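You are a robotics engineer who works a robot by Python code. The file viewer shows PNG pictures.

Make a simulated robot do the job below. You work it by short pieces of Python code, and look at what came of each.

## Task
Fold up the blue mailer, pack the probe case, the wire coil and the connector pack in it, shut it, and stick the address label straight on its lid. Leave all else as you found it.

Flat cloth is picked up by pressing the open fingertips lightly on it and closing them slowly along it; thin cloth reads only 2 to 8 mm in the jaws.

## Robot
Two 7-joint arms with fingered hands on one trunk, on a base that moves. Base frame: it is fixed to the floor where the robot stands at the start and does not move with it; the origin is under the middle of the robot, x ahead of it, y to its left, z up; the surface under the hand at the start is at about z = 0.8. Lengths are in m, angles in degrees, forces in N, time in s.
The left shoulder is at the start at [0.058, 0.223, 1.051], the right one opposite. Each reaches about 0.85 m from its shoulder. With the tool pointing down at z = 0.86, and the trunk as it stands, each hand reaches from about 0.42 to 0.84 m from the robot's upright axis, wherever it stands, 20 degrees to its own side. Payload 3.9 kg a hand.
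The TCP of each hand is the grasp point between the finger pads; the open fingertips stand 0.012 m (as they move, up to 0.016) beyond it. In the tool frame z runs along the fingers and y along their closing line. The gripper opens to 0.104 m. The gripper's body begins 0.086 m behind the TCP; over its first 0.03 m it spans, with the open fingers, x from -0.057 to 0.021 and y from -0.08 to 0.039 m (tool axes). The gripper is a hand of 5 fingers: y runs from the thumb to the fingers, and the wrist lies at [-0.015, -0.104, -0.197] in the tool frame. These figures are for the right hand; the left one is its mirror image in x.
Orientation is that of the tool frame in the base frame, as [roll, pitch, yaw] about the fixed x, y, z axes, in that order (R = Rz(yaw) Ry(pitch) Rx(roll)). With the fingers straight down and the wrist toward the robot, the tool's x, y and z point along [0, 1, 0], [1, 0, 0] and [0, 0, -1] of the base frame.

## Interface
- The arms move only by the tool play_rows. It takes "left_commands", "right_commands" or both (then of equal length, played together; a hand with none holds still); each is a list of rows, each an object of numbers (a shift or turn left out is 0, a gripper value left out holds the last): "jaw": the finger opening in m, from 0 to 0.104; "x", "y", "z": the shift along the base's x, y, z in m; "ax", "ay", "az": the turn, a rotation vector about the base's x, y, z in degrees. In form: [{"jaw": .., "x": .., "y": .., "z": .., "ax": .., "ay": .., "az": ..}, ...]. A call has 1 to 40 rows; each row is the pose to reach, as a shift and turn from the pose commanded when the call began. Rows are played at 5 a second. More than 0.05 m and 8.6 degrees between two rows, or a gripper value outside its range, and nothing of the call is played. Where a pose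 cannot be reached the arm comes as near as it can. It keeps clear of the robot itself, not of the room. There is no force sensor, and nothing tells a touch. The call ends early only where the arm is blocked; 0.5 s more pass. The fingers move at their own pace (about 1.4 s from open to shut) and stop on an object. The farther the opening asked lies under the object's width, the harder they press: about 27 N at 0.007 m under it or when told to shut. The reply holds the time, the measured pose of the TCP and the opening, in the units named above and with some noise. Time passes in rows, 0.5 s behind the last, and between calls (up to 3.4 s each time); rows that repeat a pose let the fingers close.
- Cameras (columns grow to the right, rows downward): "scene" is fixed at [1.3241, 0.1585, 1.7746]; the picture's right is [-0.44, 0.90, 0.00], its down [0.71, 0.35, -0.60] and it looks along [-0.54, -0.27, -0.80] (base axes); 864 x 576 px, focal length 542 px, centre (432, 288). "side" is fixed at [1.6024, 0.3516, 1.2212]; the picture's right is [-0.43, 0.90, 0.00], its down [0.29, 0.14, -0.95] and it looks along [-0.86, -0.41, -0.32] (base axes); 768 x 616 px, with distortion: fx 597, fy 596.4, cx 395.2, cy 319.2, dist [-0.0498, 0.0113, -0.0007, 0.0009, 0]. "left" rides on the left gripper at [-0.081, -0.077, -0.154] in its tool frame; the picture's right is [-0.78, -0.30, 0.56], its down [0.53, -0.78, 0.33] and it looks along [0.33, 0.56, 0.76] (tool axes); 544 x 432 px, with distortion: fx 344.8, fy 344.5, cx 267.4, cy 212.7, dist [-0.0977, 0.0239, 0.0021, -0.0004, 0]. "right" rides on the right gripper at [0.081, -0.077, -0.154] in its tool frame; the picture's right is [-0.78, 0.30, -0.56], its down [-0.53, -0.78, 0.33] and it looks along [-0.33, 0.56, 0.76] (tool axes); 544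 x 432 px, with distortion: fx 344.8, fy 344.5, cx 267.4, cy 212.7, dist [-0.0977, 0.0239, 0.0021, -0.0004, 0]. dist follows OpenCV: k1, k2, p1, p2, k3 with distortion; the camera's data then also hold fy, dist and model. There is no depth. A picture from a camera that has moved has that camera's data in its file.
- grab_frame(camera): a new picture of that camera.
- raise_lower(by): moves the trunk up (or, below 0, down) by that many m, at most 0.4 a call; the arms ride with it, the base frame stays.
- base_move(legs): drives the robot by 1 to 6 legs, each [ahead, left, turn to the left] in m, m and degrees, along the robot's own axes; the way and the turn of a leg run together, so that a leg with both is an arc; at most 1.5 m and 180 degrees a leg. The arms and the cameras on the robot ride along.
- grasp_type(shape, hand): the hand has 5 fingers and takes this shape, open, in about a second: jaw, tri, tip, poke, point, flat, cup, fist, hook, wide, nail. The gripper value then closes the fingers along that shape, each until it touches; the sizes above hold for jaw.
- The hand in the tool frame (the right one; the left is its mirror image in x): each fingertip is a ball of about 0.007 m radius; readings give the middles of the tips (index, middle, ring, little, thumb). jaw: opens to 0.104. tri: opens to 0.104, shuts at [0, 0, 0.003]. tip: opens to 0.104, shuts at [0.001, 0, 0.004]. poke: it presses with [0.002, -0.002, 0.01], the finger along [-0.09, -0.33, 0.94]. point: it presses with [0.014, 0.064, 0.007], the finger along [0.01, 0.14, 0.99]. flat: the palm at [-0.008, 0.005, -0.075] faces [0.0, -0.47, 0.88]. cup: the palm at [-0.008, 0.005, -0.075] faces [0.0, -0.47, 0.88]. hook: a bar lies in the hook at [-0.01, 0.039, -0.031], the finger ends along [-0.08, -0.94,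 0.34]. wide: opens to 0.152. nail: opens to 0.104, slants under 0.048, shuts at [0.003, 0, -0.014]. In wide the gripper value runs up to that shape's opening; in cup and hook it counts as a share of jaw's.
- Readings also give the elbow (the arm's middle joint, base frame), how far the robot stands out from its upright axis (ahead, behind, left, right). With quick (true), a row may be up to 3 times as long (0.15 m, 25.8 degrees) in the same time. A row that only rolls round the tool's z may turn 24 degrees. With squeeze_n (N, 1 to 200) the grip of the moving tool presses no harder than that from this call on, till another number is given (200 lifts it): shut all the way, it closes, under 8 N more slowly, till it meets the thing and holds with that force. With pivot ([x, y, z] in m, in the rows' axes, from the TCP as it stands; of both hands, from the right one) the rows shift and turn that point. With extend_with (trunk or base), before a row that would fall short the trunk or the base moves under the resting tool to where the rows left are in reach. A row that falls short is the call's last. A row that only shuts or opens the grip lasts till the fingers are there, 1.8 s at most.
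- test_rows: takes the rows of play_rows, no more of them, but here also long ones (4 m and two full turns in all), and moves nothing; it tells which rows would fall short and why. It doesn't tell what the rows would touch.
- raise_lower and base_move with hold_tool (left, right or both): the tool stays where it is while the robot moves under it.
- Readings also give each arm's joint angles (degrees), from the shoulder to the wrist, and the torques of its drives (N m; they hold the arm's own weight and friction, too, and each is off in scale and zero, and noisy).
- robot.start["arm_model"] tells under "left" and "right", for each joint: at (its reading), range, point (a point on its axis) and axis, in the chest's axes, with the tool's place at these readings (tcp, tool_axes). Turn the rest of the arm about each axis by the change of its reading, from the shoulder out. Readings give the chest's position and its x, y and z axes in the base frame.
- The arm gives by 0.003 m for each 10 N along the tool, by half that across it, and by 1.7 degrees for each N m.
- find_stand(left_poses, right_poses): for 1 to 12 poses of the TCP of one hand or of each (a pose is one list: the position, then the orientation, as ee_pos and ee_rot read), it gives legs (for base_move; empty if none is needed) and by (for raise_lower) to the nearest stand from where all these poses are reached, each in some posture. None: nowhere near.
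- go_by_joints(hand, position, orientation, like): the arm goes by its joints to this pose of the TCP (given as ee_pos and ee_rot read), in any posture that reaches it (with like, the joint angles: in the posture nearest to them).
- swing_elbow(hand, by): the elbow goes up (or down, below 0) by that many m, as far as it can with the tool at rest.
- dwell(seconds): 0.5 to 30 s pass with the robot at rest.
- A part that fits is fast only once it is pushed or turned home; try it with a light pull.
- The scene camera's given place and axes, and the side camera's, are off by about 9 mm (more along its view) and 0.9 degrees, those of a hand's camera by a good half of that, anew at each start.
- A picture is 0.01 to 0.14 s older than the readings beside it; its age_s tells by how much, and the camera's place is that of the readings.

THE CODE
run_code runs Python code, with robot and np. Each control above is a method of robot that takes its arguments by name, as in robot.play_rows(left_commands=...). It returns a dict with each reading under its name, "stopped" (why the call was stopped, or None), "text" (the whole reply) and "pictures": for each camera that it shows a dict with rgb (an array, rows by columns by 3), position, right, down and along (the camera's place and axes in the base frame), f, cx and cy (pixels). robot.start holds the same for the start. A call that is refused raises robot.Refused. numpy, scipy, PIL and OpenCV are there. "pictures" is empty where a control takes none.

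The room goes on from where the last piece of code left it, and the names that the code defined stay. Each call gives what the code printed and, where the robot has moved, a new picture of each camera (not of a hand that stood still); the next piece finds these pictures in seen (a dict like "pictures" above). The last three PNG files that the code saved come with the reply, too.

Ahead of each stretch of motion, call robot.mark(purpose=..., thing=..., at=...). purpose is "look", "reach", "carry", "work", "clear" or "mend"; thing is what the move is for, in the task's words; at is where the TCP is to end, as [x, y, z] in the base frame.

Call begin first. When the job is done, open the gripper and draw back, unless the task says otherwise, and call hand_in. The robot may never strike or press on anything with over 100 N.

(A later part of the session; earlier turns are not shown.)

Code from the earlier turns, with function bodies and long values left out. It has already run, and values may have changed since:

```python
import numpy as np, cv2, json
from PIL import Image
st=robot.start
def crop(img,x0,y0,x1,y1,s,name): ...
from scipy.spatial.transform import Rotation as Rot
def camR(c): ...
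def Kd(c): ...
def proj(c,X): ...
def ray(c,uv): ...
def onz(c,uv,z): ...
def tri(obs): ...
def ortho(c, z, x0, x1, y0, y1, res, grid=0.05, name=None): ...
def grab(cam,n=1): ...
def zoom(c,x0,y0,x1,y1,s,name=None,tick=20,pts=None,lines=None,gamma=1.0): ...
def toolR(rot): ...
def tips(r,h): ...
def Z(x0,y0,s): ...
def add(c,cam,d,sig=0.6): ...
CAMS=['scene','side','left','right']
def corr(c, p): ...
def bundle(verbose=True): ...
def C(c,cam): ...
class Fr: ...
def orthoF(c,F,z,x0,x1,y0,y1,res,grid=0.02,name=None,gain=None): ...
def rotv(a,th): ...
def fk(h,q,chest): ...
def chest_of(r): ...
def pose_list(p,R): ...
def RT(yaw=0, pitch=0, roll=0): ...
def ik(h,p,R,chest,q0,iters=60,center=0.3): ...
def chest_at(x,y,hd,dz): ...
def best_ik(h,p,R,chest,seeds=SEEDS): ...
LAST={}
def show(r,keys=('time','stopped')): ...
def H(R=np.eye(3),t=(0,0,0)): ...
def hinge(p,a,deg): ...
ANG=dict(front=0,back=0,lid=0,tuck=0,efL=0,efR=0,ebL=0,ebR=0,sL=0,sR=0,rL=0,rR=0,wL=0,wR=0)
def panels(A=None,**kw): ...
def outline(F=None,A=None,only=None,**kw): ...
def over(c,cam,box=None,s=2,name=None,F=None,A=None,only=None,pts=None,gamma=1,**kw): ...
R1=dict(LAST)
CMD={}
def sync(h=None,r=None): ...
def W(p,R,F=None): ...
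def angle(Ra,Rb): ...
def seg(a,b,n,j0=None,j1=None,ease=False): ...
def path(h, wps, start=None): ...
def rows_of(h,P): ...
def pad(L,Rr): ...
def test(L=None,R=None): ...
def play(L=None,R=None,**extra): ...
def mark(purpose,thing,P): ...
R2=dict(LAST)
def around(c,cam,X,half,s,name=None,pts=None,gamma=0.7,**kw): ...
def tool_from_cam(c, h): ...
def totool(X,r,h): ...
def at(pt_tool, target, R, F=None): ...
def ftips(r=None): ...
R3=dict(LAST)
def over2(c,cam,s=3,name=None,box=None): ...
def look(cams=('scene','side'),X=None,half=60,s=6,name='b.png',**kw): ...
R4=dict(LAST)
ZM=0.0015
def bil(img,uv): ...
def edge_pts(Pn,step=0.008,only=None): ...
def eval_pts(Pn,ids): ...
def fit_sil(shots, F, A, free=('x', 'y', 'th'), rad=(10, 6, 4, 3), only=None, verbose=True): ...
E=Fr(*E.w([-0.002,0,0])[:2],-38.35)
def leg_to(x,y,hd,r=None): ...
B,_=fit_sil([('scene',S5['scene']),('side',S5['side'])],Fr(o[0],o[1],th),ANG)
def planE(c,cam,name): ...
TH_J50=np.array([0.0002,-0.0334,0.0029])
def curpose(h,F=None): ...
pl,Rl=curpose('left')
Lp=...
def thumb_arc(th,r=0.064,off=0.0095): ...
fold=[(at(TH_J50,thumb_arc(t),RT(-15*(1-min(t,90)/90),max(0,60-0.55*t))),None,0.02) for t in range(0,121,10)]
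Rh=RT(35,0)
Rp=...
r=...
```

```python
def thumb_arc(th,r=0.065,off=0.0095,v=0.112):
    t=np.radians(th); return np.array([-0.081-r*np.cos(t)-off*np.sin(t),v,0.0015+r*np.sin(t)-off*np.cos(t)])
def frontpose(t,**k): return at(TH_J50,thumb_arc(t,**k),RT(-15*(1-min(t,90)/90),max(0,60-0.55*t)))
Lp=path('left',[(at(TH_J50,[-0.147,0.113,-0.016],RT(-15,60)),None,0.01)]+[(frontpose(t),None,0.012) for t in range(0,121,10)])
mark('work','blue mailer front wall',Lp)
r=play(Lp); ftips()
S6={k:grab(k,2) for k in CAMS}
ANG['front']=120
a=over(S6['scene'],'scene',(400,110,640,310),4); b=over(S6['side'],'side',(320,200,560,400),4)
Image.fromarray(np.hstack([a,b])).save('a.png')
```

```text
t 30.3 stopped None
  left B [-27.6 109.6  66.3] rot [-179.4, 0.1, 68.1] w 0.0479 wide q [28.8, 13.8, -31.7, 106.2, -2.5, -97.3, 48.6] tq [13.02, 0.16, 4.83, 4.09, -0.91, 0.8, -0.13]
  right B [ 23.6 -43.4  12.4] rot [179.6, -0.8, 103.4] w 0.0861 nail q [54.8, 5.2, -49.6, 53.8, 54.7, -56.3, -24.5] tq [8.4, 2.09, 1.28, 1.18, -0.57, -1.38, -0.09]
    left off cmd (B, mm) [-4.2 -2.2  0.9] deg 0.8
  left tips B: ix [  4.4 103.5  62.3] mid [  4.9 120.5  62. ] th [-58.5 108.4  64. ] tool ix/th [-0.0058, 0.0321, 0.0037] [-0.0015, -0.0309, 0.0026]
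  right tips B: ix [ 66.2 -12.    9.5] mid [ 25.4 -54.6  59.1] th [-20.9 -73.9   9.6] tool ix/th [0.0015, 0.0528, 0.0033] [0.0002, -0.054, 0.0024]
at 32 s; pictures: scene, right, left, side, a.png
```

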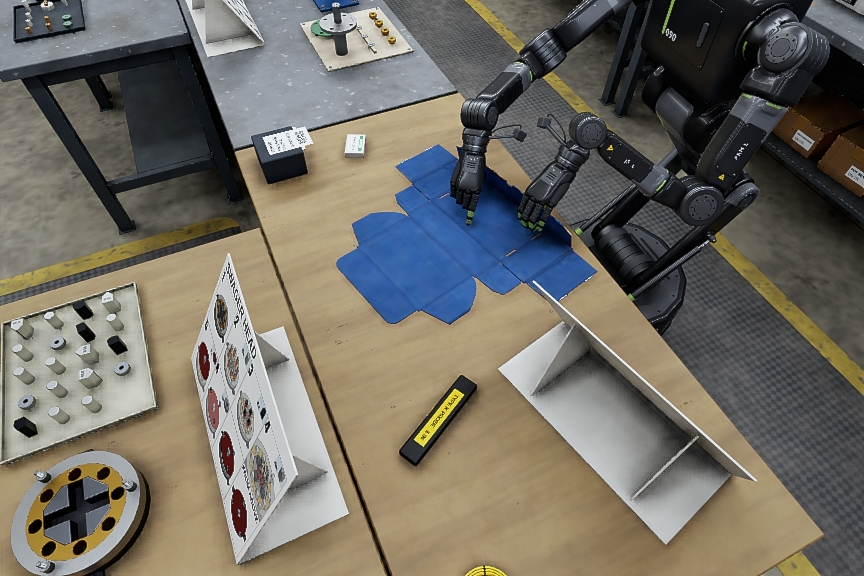

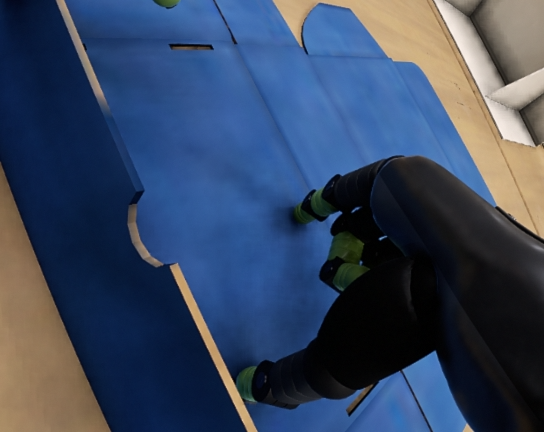

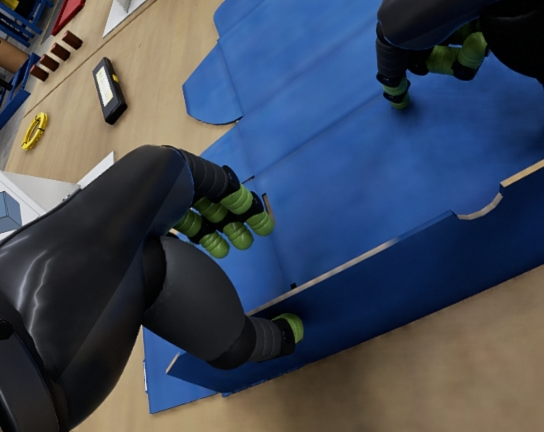

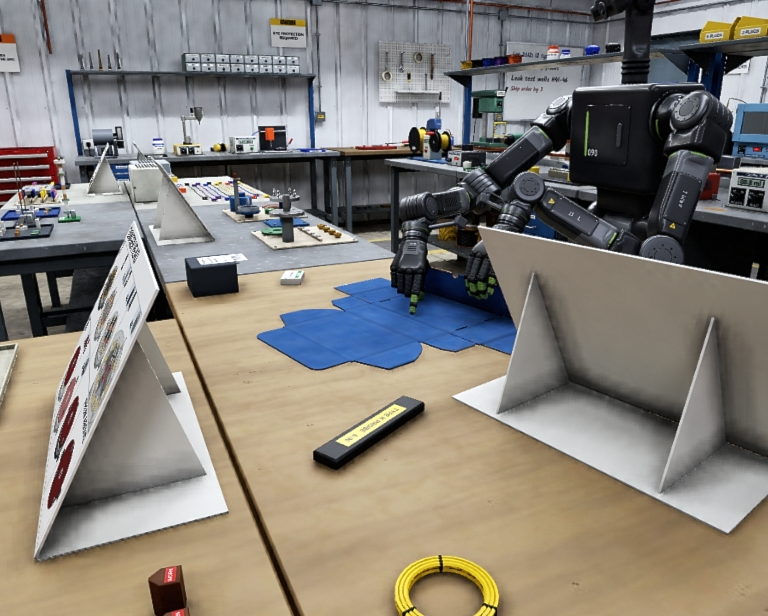

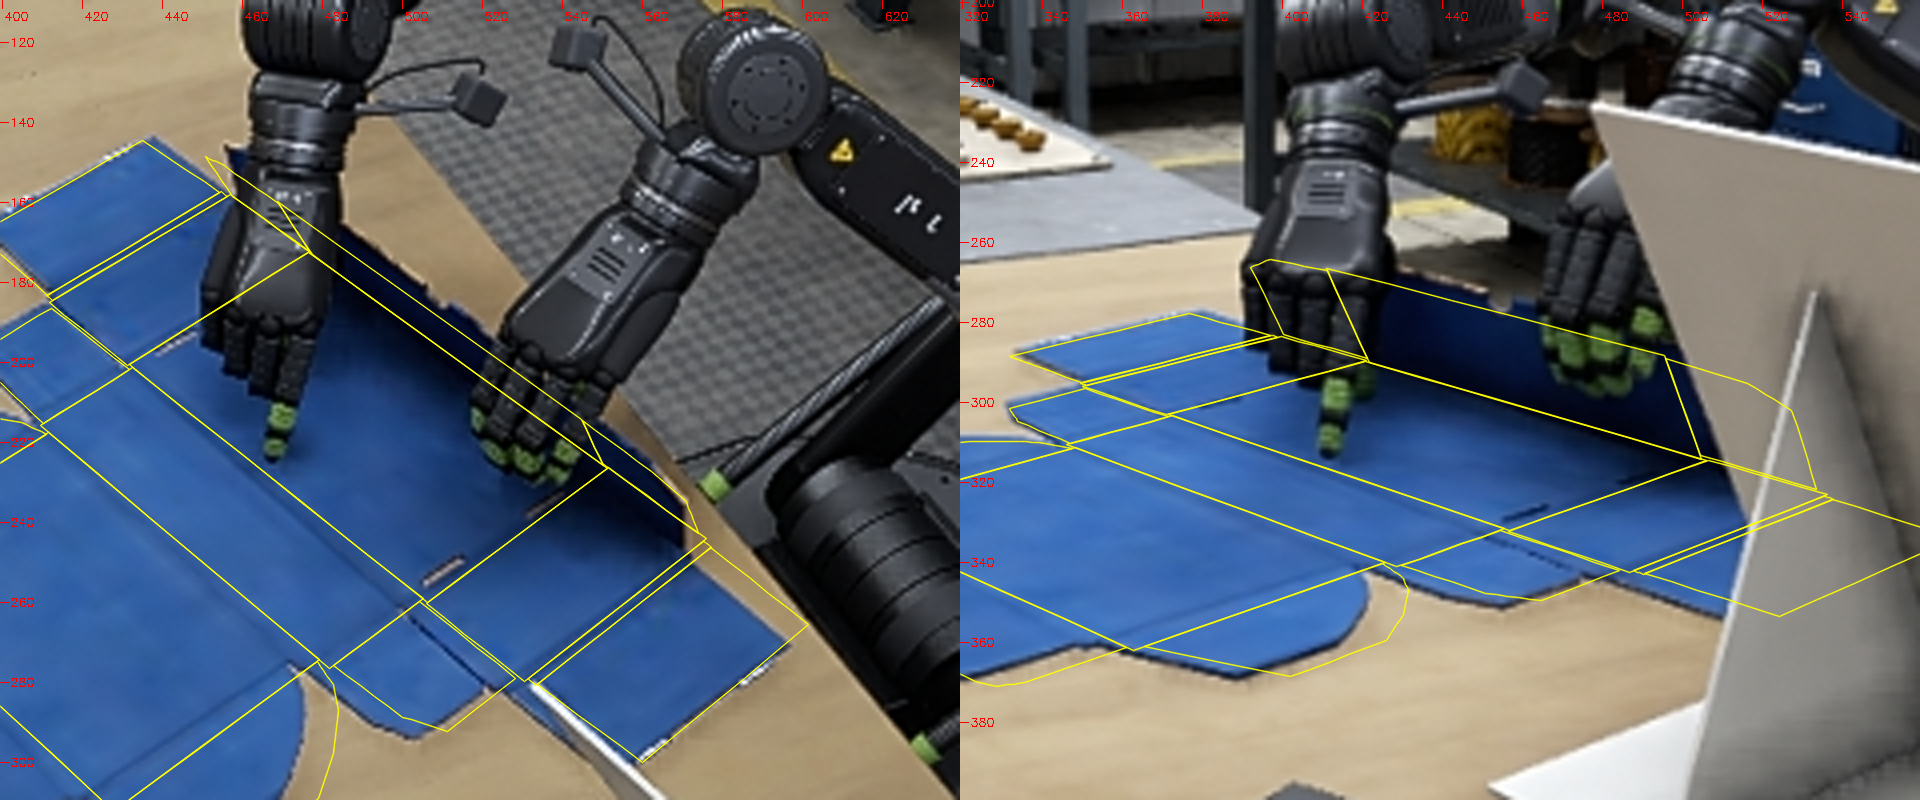

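```python
FLAT=['base','back','lid','tuck','ebL','ebR','sL','sR','iL','iR','wL','wR']
B,_=fit_sil([('scene',S6['scene']),('side',S6['side'])],B,ANG,only=FLAT,rad=(14,10,6,4,3)); print('in E',E.l(B.o),B.th-E.th)
def ang_from(c,cam,uv,plane_axis,hinge_u,Lr=None,v=None):
    pass
cr=C(S6['right'],'right'); cl=C(S6['left'],'left')
for nm,ur,ul in(('notch L',(143,190),(453,212)),('notch R',(178,263),(499,182))):
    X,e=tri([(cr,ur),(cl,ul)]); x=B.l(X); print(nm,np.round(x*1000,1),e,np.degrees(np.arctan2(x[2]-0.0015,-(x[0]+0.081))))
ftips()
ANG['front']=108
a=over(S6['right'],'right',None,2); b=over(S6['left'],'left',None,2)
Image.fromarray(np.hstack([a,b])).save('a.png')
print(LAST['left_joint torques'],LAST['right_joint torques'])
```

```text
fit {'x': np.float64(0.4075), 'y': np.float64(-0.1296), 'th': np.float64(-24.1879)} n 367 med 0.49
in E [0.16798025 0.02751711 0.        ] 14.162147470899075
notch L [-60.1  10.7  73.9] [array([-3.5,  1. ]), array([-1. , -2.2])] 106.12299412600483
notch R [-56.4 -11.9  67.9] [array([-1.2,  0.4]), array([-0.3, -0.7])] 110.32195828991203
  left tips B: ix [ -9.6 103.4  62.3] mid [-10.  120.4  62. ] th [-72.7 105.2  64. ] tool ix/th [-0.0058, 0.0321, 0.0037] [-0.0015, -0.0309, 0.0026]
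  right tips B: ix [57.9 -8.8  9.5] mid [ 19.3 -53.4  59.1] th [-26.  -75.    9.6] tool ix/th [0.0015, 0.0528, 0.0033] [0.0002, -0.054, 0.0024]
[13.02, 0.16, 4.83, 4.09, -0.91, 0.8, -0.13] [8.4, 2.09, 1.28, 1.18, -0.57, -1.38, -0.09]
at 32 s; pictures: none, as the robot has not moved
```

```python
LOG=[dict(st),R1,R2,R3,R4,dict(LAST)]
_show=show
def show(r):
    _show(r); LOG.append({k:v for k,v in r.items() if k not in('pictures','text')})
sync('left')
TH=np.array(LAST['left_fingertips'][4])
Rl=RT(0,0)
Lp=path('left',[(at(TH,thumb_arc(t,v=0.10),Rl),None,0.008) for t in (114,122)])
Lp+=[Lp[-1]]
Lp+=path('left',[(at(TH,thumb_arc(t,v=0.10),Rl),None,0.015) for t in (110,95,80,62)],start=Lp[-1][:2])
mark('work','blue mailer front wall',Lp)
r=play(Lp); ftips()
S7={k:grab(k,2) for k in CAMS}
B,_=fit_sil([('scene',S7['scene']),('side',S7['side'])],B,ANG,only=FLAT,rad=(14,10,6,4,3)); print('in E',E.l(B.o),B.th-E.th)
ANG['front']=90
a=over(S7['scene'],'scene',(400,110,640,310),4); b=over(S7['side'],'side',(320,200,560,400),4)
Image.fromarray(np.hstack([a,b])).save('a.png')
a=over(S7['right'],'right',None,2); b=over(S7['left'],'left',None,2)
Image.fromarray(np.hstack([a,b])).save('b.png')
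```

```text
t 35.2 stopped None
  left B [-84.3 102.1  58.8] rot [179.6, -0.2, 66.9] w 0.049 wide q [23.3, 13.7, -34.7, 113.3, -6.8, -99.0, 50.2] tq [11.03, -0.85, 4.08, 5.28, -0.5, 0.34, -0.23]
  right B [ 17.  -42.3  12.6] rot [179.6, -0.9, 103.3] w 0.086 nail q [54.7, 5.3, -49.5, 54.0, 54.8, -56.3, -24.5] tq [8.05, 1.7, 0.99, 0.65, -0.5, -1.55, 0.0]
    left off cmd (B, mm) [4.7 0.6 1.8] deg 1.2
  left tips B: ix [-52.1  97.   55.3] mid [-52.1 114.   55.2] th [-117.5  101.3   55.6] tool ix/th [-0.0058, 0.0321, 0.0037] [-0.0002, -0.0332, 0.003]
  right tips B: ix [ 57.  -11.2   8.1] mid [ 19.4 -53.5  59.3] th [-26.7 -73.8   9.9] tool ix/th [0.0003, 0.0506, 0.0049] [0.0016, -0.0538, 0.0023]
fit {'x': np.float64(0.408), 'y': np.float64(-0.1296), 'th': np.float64(-24.3914)} n 367 med 0.47
in E [0.16830134 0.0278051  0.        ] 13.958606890245534
at 37 s; pictures: scene, left, side, a.png
```

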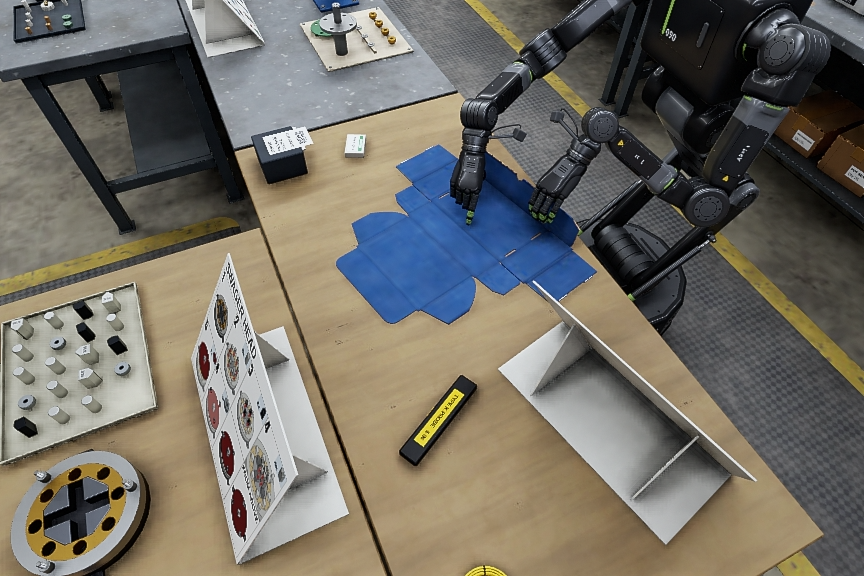

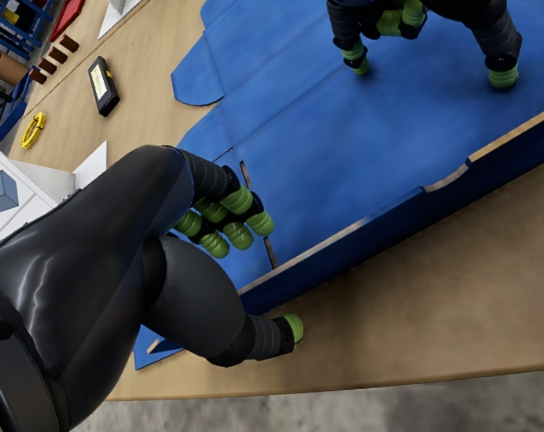

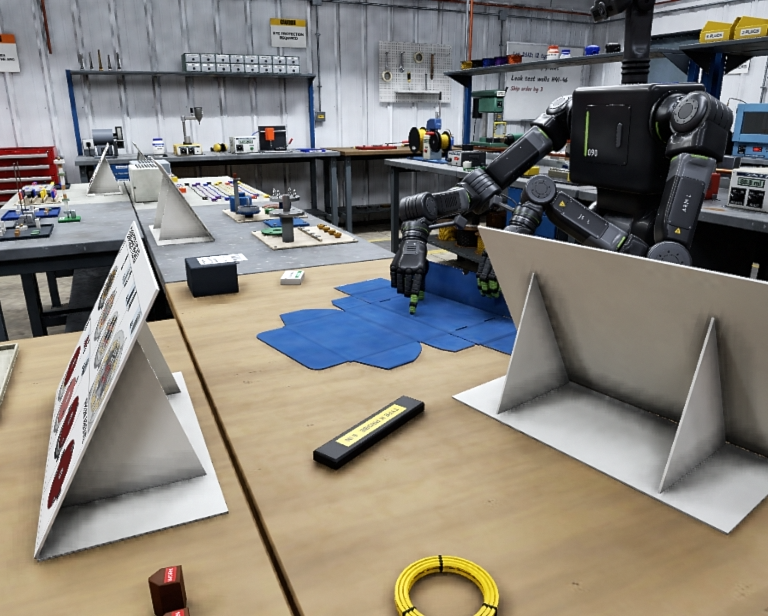

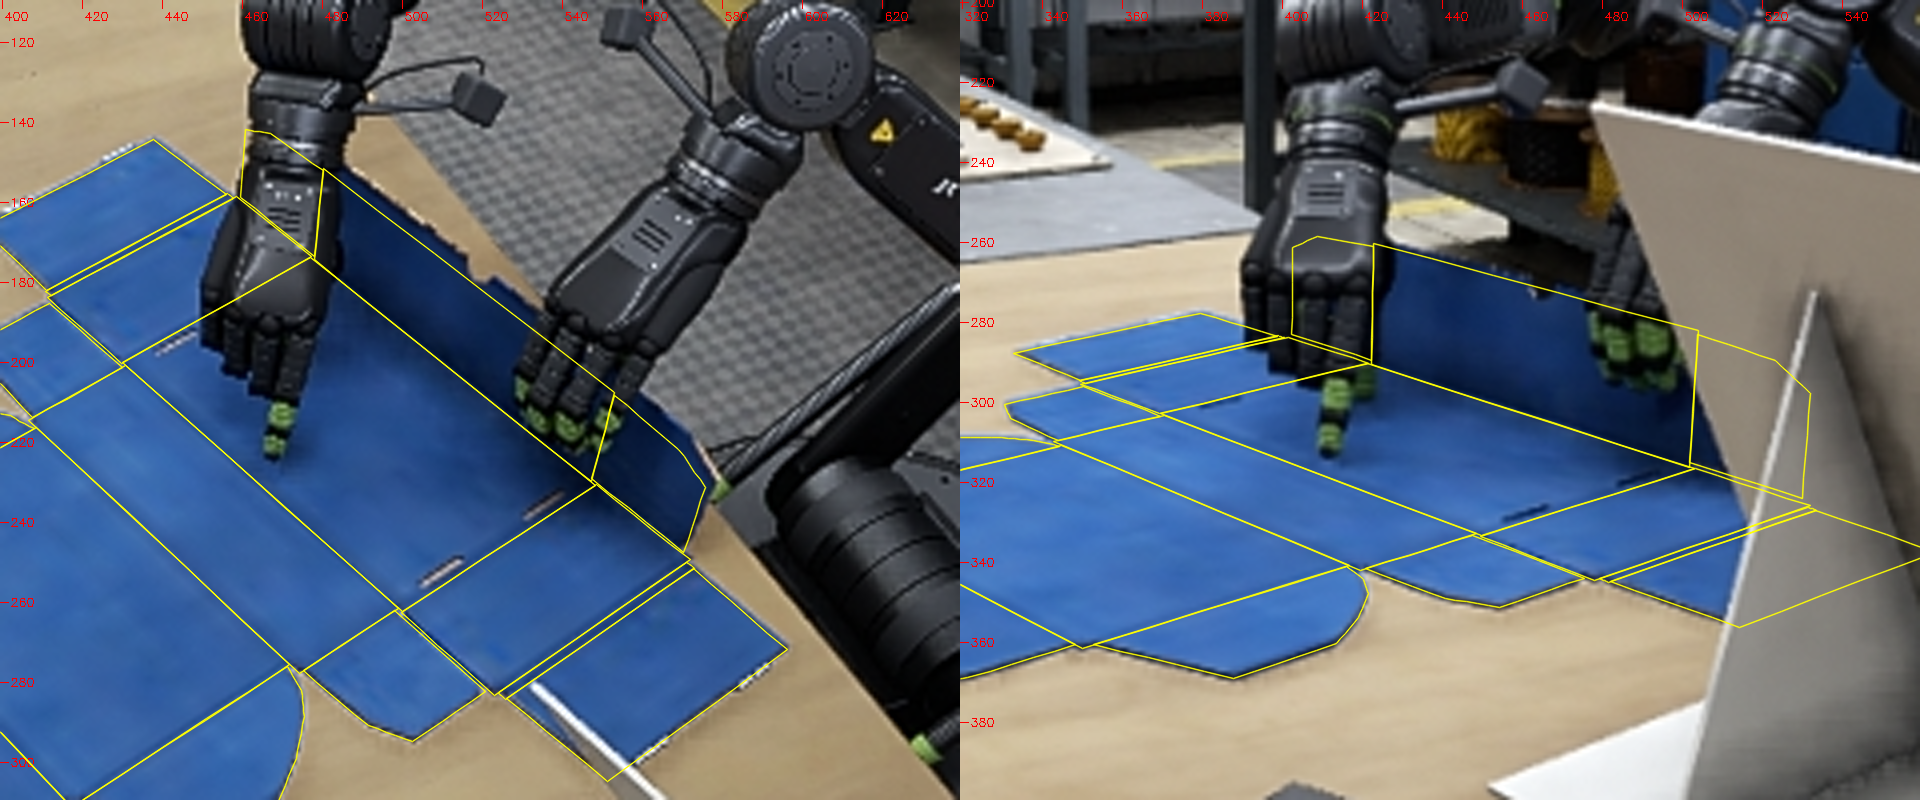

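```python
a=over(S7['right'],'right',None,2); b=over(S7['left'],'left',None,2)
Image.fromarray(np.hstack([a,b])).save('d.png')
def edge_angle(c,cam,uv,hu,sgn,Lr=0.077):
    # angle of a panel hinged along v at u=hu whose edge at radius Lr is seen at uv
    cc=C(c,cam); o=B.l(cc['position']); d=ray(cc,[uv])[0]@B.R
    o2=np.array([o[0]-hu,o[2]-ZM]); d2=np.array([d[0],d[2]])
    A_=d2@d2; b_=o2@d2; D=b_*b_-A_*(o2@o2-Lr*Lr)
    if D<0: return None
    out=[]
    for t in((-b_-np.sqrt(D))/A_,(-b_+np.sqrt(D))/A_):
        p=o2+t*d2; out.append((round(float(np.degrees(np.arctan2(p[1],sgn*p[0]))),1),round(float(o[1]+t*d[1]),3)))
    return out
print(edge_angle(S7['left'],'left',(300,258),-0.081,-1),edge_angle(S7['left'],'left',(510,135),-0.081,-1))
print(edge_angle(S6['left'],'left',(350,261),-0.081,-1),edge_angle(S6['left'],'left',(525,171),-0.081,-1))
print(edge_angle(S7['scene'],'scene',(505,166),-0.081,-1))
for r in LOG[-3:]: print(r['time'],r['left_joint angles'],r['left_joint torques'])
```

```text
[(79.2, 0.074), (-131.7, 0.126)] [(79.5, -0.026), (-132.2, -0.071)]
[(105.5, 0.059), (-146.6, 0.086)] [(104.9, -0.02), (-145.6, -0.056)]
[(80.8, -0.049), (2.9, -0.105)]
14.3 [44.6, 32.3, -56.7, 90.6, 58.7, -56.0, -11.4] [11.15, 2.5, 4.77, 1.6, 0.0, -0.06, -0.23]
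30.3 [28.8, 13.8, -31.7, 106.2, -2.5, -97.3, 48.6] [13.02, 0.16, 4.83, 4.09, -0.91, 0.8, -0.13]
35.2 [23.3, 13.7, -34.7, 113.3, -6.8, -99.0, 50.2] [11.03, -0.85, 4.08, 5.28, -0.5, 0.34, -0.23]
at 37 s; pictures: none, as the robot has not moved
```

```python
ANG['front']=80
Bn=Fr(*E.w([0.14,0.04,0])[:2],E.th-27)
FL_T=np.array([-0.01,0.105,-0.02])
sync('left')
pr,Rr=curpose('right')
wait=at(FL_T,[0.2,-0.31,0.10],RT(90,28),Bn)
hd=np.radians(LAST['robot x, y, heading'][2]); fwd=np.array([np.cos(hd),np.sin(hd),0])
wait0=(wait[0]-0.09*fwd,wait[1])
Rp=path('right',[(W(pr+[0,0,0.05],Rr),None,0.025),(W(pr+[-0.01,-0.06,0.11],Rr),None,0.04),(wait0,None,0.04)])
def wallpt(th,r,v): return np.array([-0.081-r*np.cos(np.radians(th)),v,ZM+r*np.sin(np.radians(th))])
Lp=[(CMD['left'][0],CMD['left'][1],None)]*3+path('left',[(W(wallpt(80,0.055,0.06),RT(0,6)),None,0.025),(W(wallpt(80,0.047,-0.06),RT(0,10)),None,0.022)])
print(len(Lp),len(Rp), E.l(wait0[0]))
r=test(Lp,Rp)
if r['text'].startswith('every row'):
    mark('reach','blue mailer front wall',Lp)
    r=play(Lp,Rp)
    r=robot.grasp_type(shape='flat',hand='right'); show(r); print(r['right_fingertips'])
    r=robot.base_move(legs=[[0.09,0,0]],hold_tool='left'); show(r); print(r['robot x, y, heading']); ftips()
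    S8={k:grab(k,2) for k in CAMS}; R8=dict(LAST)
    allT=np.vstack([tips(LAST,'left'),tips(LAST,'right')]); X=np.array(LAST['right_ee_pos'])+[0,0,0.04]
    Image.fromarray(np.hstack([around(S8['scene'],'scene',X,70,6,pts=allT),around(S8['side'],'side',X,70,6,pts=allT)])).save('a.png')
```

```text
11 15 [ 0.04081679 -0.39270473  0.03304653]
test 15 rows: every row is in reach
left fingertips at the last pose, as now bent (base frame): [[0.328, -0.167, 0.849], [0.335, -0.151, 0.849], [0.342, -0.137, 0.853], [0.349, -0.122, 0.865], [0.272, -0.134, 0.838]]
right fingertips at the last pose, as now bent (base frame): [[0.088, -0.362, 0.854], [0.026, -0.401, 0.874], [0.026, -0.418, 0.879], [0.027, -0.43, 0.885], [0.002, -0.4, 0.807]]
t 42.5 stopped None
  left B [-92.1 -61.2  46.9] rot [170.0, -0.1, 65.3] w 0.049 wide q [36.6, -1.5, -56.9, 89.5, -17.5, -94.1, 68.5] tq [13.0, -5.4, 4.33, 5.12, -0.82, 0.2, -0.21]
  right B [-223.7 -382.3   35.1] rot [152.0, -0.6, 114.5] w 0.094 nail q [20.5, 48.5, -9.3, 64.0, 115.1, -77.3, -90.7] tq [3.64, 14.34, 2.31, 0.11, -1.45, 0.01, -0.15]
    left off cmd (B, mm) [-2.9 -1.2 -0.9] deg 0.3
    right off cmd (B, mm) [ 1.5 -5.   2.1] deg 0.6
t 43.4 stopped None
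  left B [-92.4 -61.7  47.3] rot [170.0, -0.1, 65.3] w 0.049 wide q [36.5, -1.4, -56.9, 89.9, -17.4, -94.3, 68.5] tq [12.4, -4.75, 4.43, 4.64, -0.83, 0.27, -0.21]
  right B [-224.5 -379.6   30.1] rot [151.7, -0.6, 114.7] w 0.0 flat q [20.3, 48.1, -9.3, 63.9, 115.0, -77.4, -91.2] tq [8.55, 14.23, 5.1, 4.23, 1.12, -0.02, 0.06]
[[0.0112, 0.093, -0.0203], [-0.0114, 0.1001, -0.0128], [-0.033, 0.0895, -0.0153], [-0.0565, 0.0688, -0.0288], [0.0476, 0.052, -0.0453]]
t 46.2 stopped None
  left B [-91.1 -62.2  46.3] rot [170.1, -0.1, 65.3] w 0.049 wide q [27.8, 1.4, -63.4, 105.5, -24.1, -104.5, 70.7] tq [10.06, -5.35, 4.19, 4.53, -0.73, 0.28, -0.21]
  right B [-137.6 -404.9   31.4] rot [151.8, -0.5, 114.6] w 0.0 flat q [19.2, 48.4, -8.8, 65.5, 115.0, -76.7, -90.7] tq [8.81, 14.16, 5.54, 4.56, 1.18, -0.09, 0.05]
[-0.0116, 0.1604, -40.8]
  left tips B: ix [-58.9 -68.2  48.2] mid [-58.5 -51.2  48. ] th [-123.3  -62.2   37.6] tool ix/th [-0.0058, 0.0321, 0.0037] [-0.0002, -0.0332, 0.003]
  right tips B: ix [ -98.1 -343.3   93.3] mid [ -73.6 -348.3   97.9] th [-149.7 -357.1  100.9] tool ix/th [0.0112, 0.093, -0.0203] [0.0411, 0.0574, -0.0477]
at 46 s; pictures: scene, right, left, side, a.png
```

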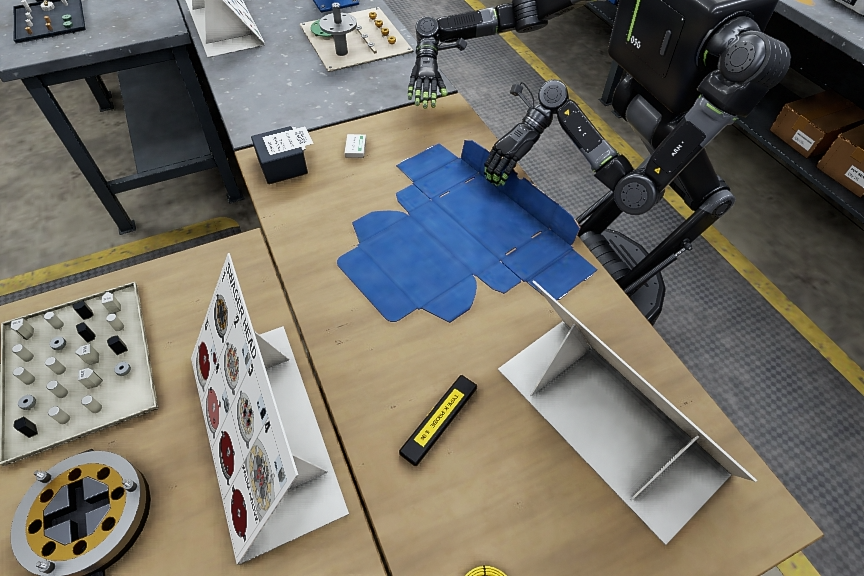

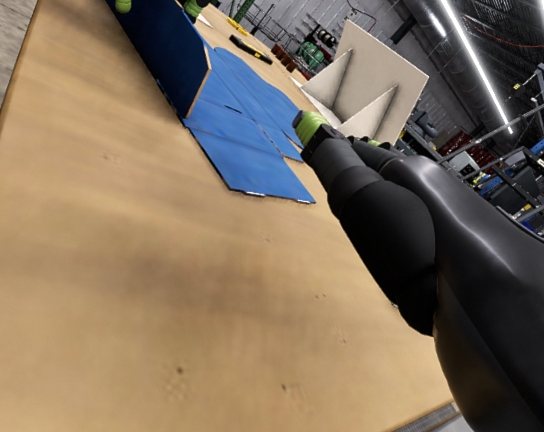

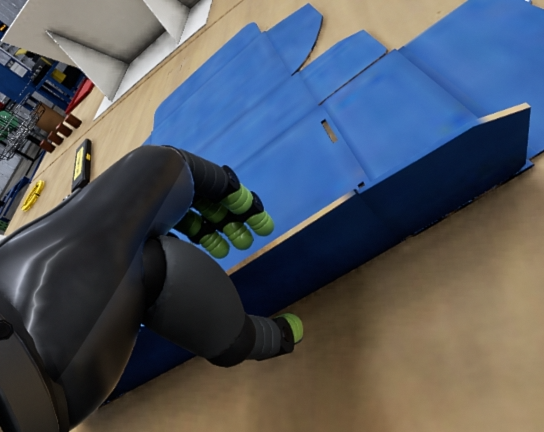

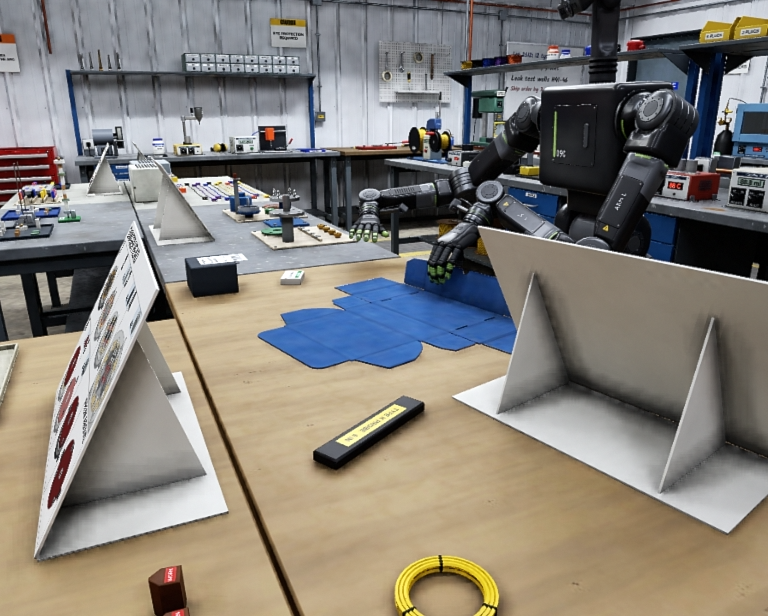

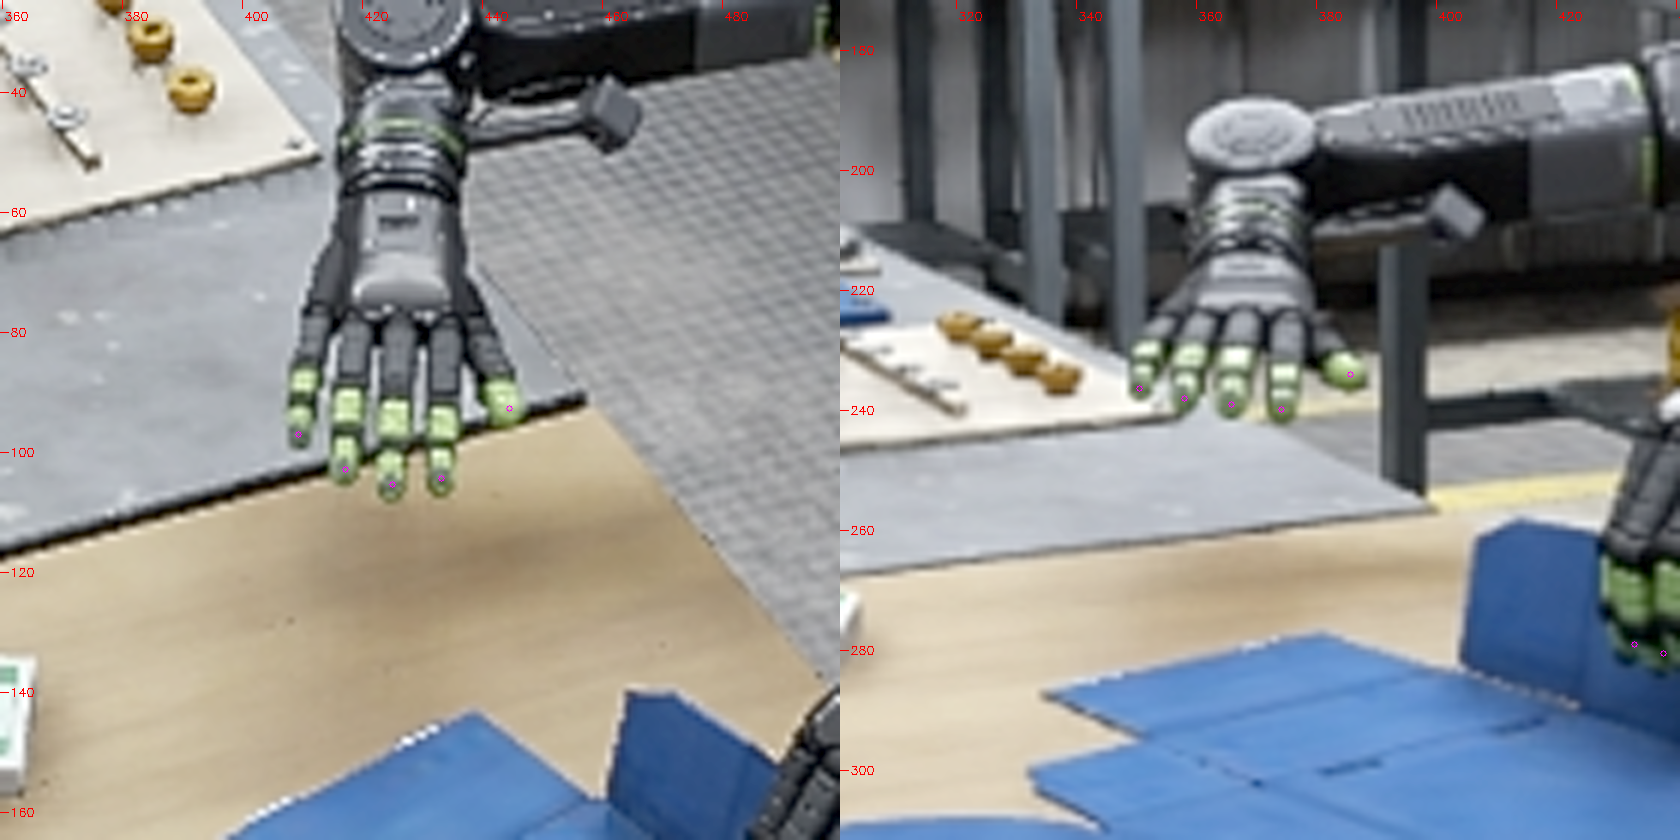

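```python
sync()
B,_=fit_sil([('scene',S8['scene']),('side',S8['side'])],B,ANG,only=FLAT); print('in E',E.l(B.o),B.th-E.th)
print('front',edge_angle(S8['left'],'left',(300,227),-0.081,-1),edge_angle(S8['scene'],'scene',(547,195),-0.081,-1))
def carry(h,Fa,Fb,n,lift=0.0,start=None):
    # move the hand with the box from frame Fa to frame Fb
    p0,R0=start or CMD[h]; pl=Fa.l(p0); Rl=Fa.R.T@R0; out=[]
    for i in range(1,n+1):
        t=i/n; t=0.5*t+0.5*(3*t*t-2*t**3)
        o=Fa.o+(Fb.o-Fa.o)*t; F=Fr(o[0],o[1],Fa.th+(Fb.th-Fa.th)*t)
        out.append((F.w(pl)+[0,0,lift*min(1,i/2)],F.R@Rl,None))
    return out
pin=W(wallpt(80,0.045,-0.062),RT(0,10))
Lp=[(pin[0],pin[1],0.03),(pin[0],pin[1],0.0),(pin[0],pin[1],0.0),(pin[0],pin[1],0.0)]
Lq=carry('left',B,Bn,14,0.004,start=pin)
r=test(Lp+Lq)
if r['text'].startswith('every row'):
    mark('work','blue mailer',Lq)
    r=play(Lp+Lq); print(r['left_fingertips'])
    S9={k:grab(k,2) for k in CAMS}
    planE(S9['scene'],'scene','a.png')
```

```text
fit {'x': np.float64(0.4029), 'y': np.float64(-0.1304), 'th': np.float64(-24.3178)} n 377 med 0.42
in E [0.16483658 0.02406086 0.        ] 14.032196537212307
front [(79.5, -0.098), (-161.0, -0.061)] [(77.7, 0.091), (6.6, 0.05)]
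test 18 rows: every row is in reach
left fingertips at the last pose, as now bent (base frame): [[0.309, -0.078, 0.853], [0.324, -0.071, 0.853], [0.339, -0.065, 0.857], [0.353, -0.058, 0.869], [0.287, -0.017, 0.843]]
t 52.1 stopped None
  left B [-127.5   34.8   50.4] rot [170.3, 0.5, 25.0] w 0.0 wide q [22.4, 35.4, -61.1, 133.3, 0.7, -75.2, 48.9] tq [7.15, 2.45, 4.94, 5.37, -0.62, 0.62, -0.16]
  right B [-134.1 -402.1   31.3] rot [151.9, -0.4, 114.6] w 0.0 flat q [19.4, 48.3, -8.8, 65.1, 115.0, -77.0, -91.1] tq [8.47, 15.14, 5.4, 5.1, 1.23, 0.01, 0.08]
    left off cmd (B, mm) [0.5 1.7 0.6] deg 0.7
[[-0.0064, 0.0068, 0.0042], [0.01, 0.0041, 0.0033], [0.0268, -0.0005, -0.0011], [0.0422, 0.0035, -0.0133], [-0.0023, -0.0056, 0.0026]]
at 52 s; pictures: scene, left, side, a.png
```

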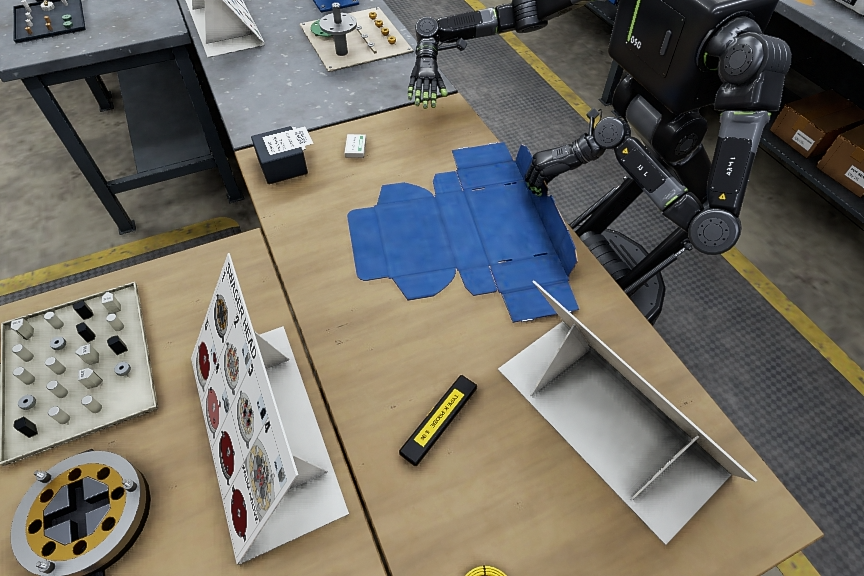

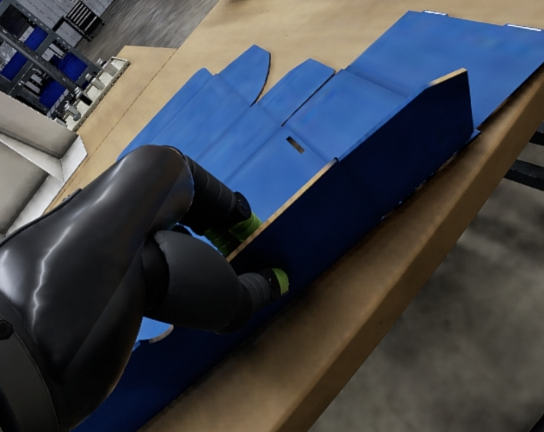

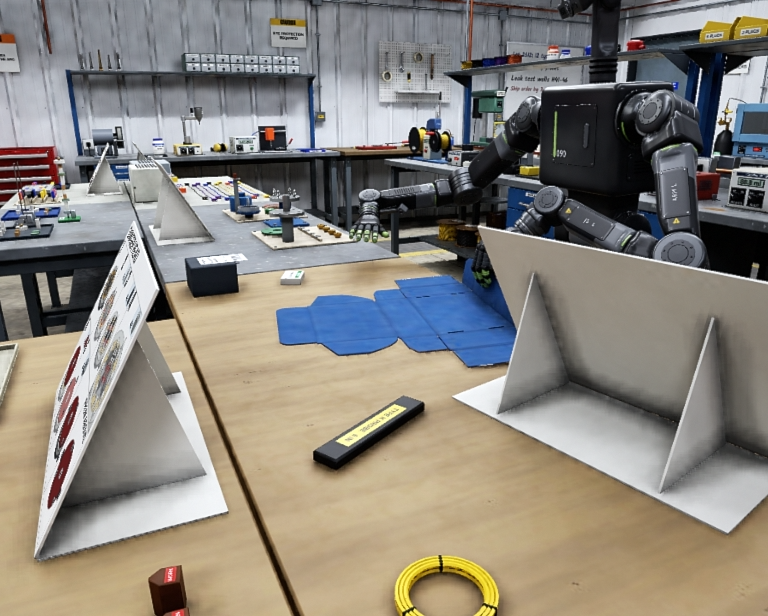

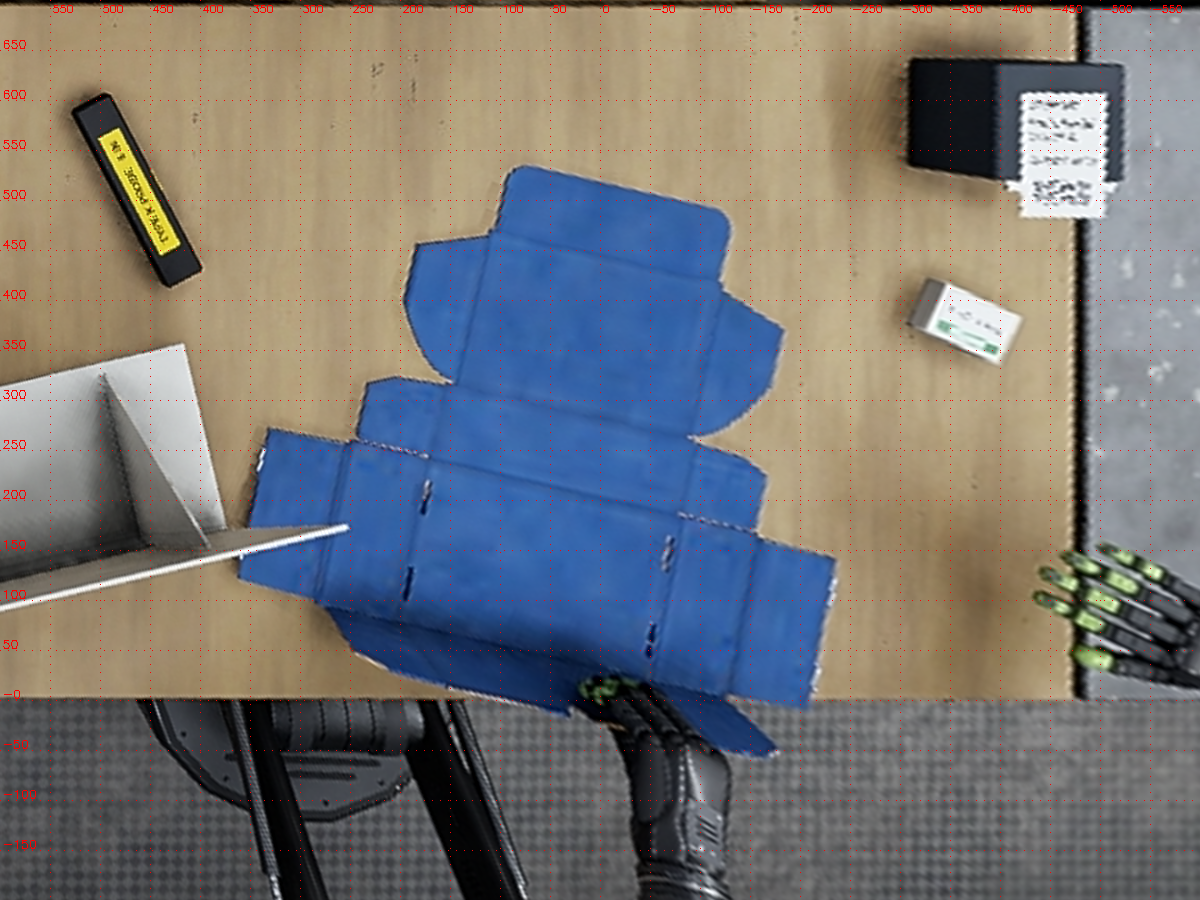

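```python
B,_=fit_sil([('scene',S9['scene']),('side',S9['side'])],Fr(*E.w([0.135,0.06,0])[:2],E.th-12.7),ANG,only=['back','lid','tuck','ebL','ebR','wL','wR'],rad=(14,10,6,4,3)); print('in E',E.l(B.o),B.th-E.th)
Bn=Fr(*E.w([0.14,0.03,0])[:2],E.th-27)
Lq=carry('left',B,Bn,6)
def rolled(pose,F,deg,v0,lift):
    Rr_=F.R@Rot.from_euler('x',deg,degrees=True).as_matrix()@F.R.T; o=F.w([0,v0,0])
    return (o+Rr_@(pose[0]-o)+[0,0,lift],Rr_@pose[1])
PIN0=Lq[-1][:2]
Lq+=[rolled(PIN0,Bn,-13*t,0.204,0.008*t)+(None,) for t in np.linspace(0,1,7)[1:]]
print(Bn.l(PIN0[0]),Bn.l(Lq[-1][0]))
r=test(Lq)
if r['text'].startswith('every row'):
    mark('work','blue mailer',Lq)
    r=play(Lq); print(r['left_fingertips'])
    B=Bn
    S10={k:grab(k,2) for k in CAMS}
    a=over(S10['scene'],'scene',(330,100,610,330),3.5); b=over(S10['side'],'side',(260,180,540,410),3.5)
    Image.fromarray(np.hstack([a,b])).save('a.png'); over(S10['right'],'right',None,2,'b.png')
```

```text
fit {'x': np.float64(0.4051), 'y': np.float64(-0.0781), 'th': np.float64(-51.4776)} n 266 med 0.35
in E [0.13413688 0.06639497 0.        ] -13.127577945781034
[-0.08938408 -0.06327098  0.04981635] [-0.08938408 -0.0452146   0.11666245]
test 12 rows: every row is in reach
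left fingertips at the last pose, as now bent (base frame): [[0.305, -0.056, 0.917], [0.32, -0.05, 0.914], [0.336, -0.042, 0.913], [0.353, -0.039, 0.922], [0.306, -0.042, 0.915]]
t 54.8 stopped None
  left B [-86.7 -54.1 118.3] rot [166.8, 13.2, 10.5] w 0.0 wide q [31.2, 48.9, -53.4, 136.4, 33.7, -56.0, 41.1] tq [8.2, 4.18, 6.7, 3.96, -0.15, 0.93, -0.1]
  right B [ 103.8 -453.1   31.5] rot [151.9, -0.5, 114.9] w 0.0 flat q [19.3, 48.4, -8.7, 65.3, 115.1, -77.0, -91.0] tq [8.55, 14.51, 5.57, 4.81, 1.2, 0.03, 0.06]
    left off cmd (B, mm) [-3.   2.5  1.6] deg 0.6
[[-0.0064, 0.0068, 0.0042], [0.01, 0.0041, 0.0033], [0.0268, -0.0005, -0.0011], [0.0422, 0.0035, -0.0133], [-0.0009, -0.0066, 0.0028]]
at 55 s; pictures: scene, left, side, a.png, b.png
```

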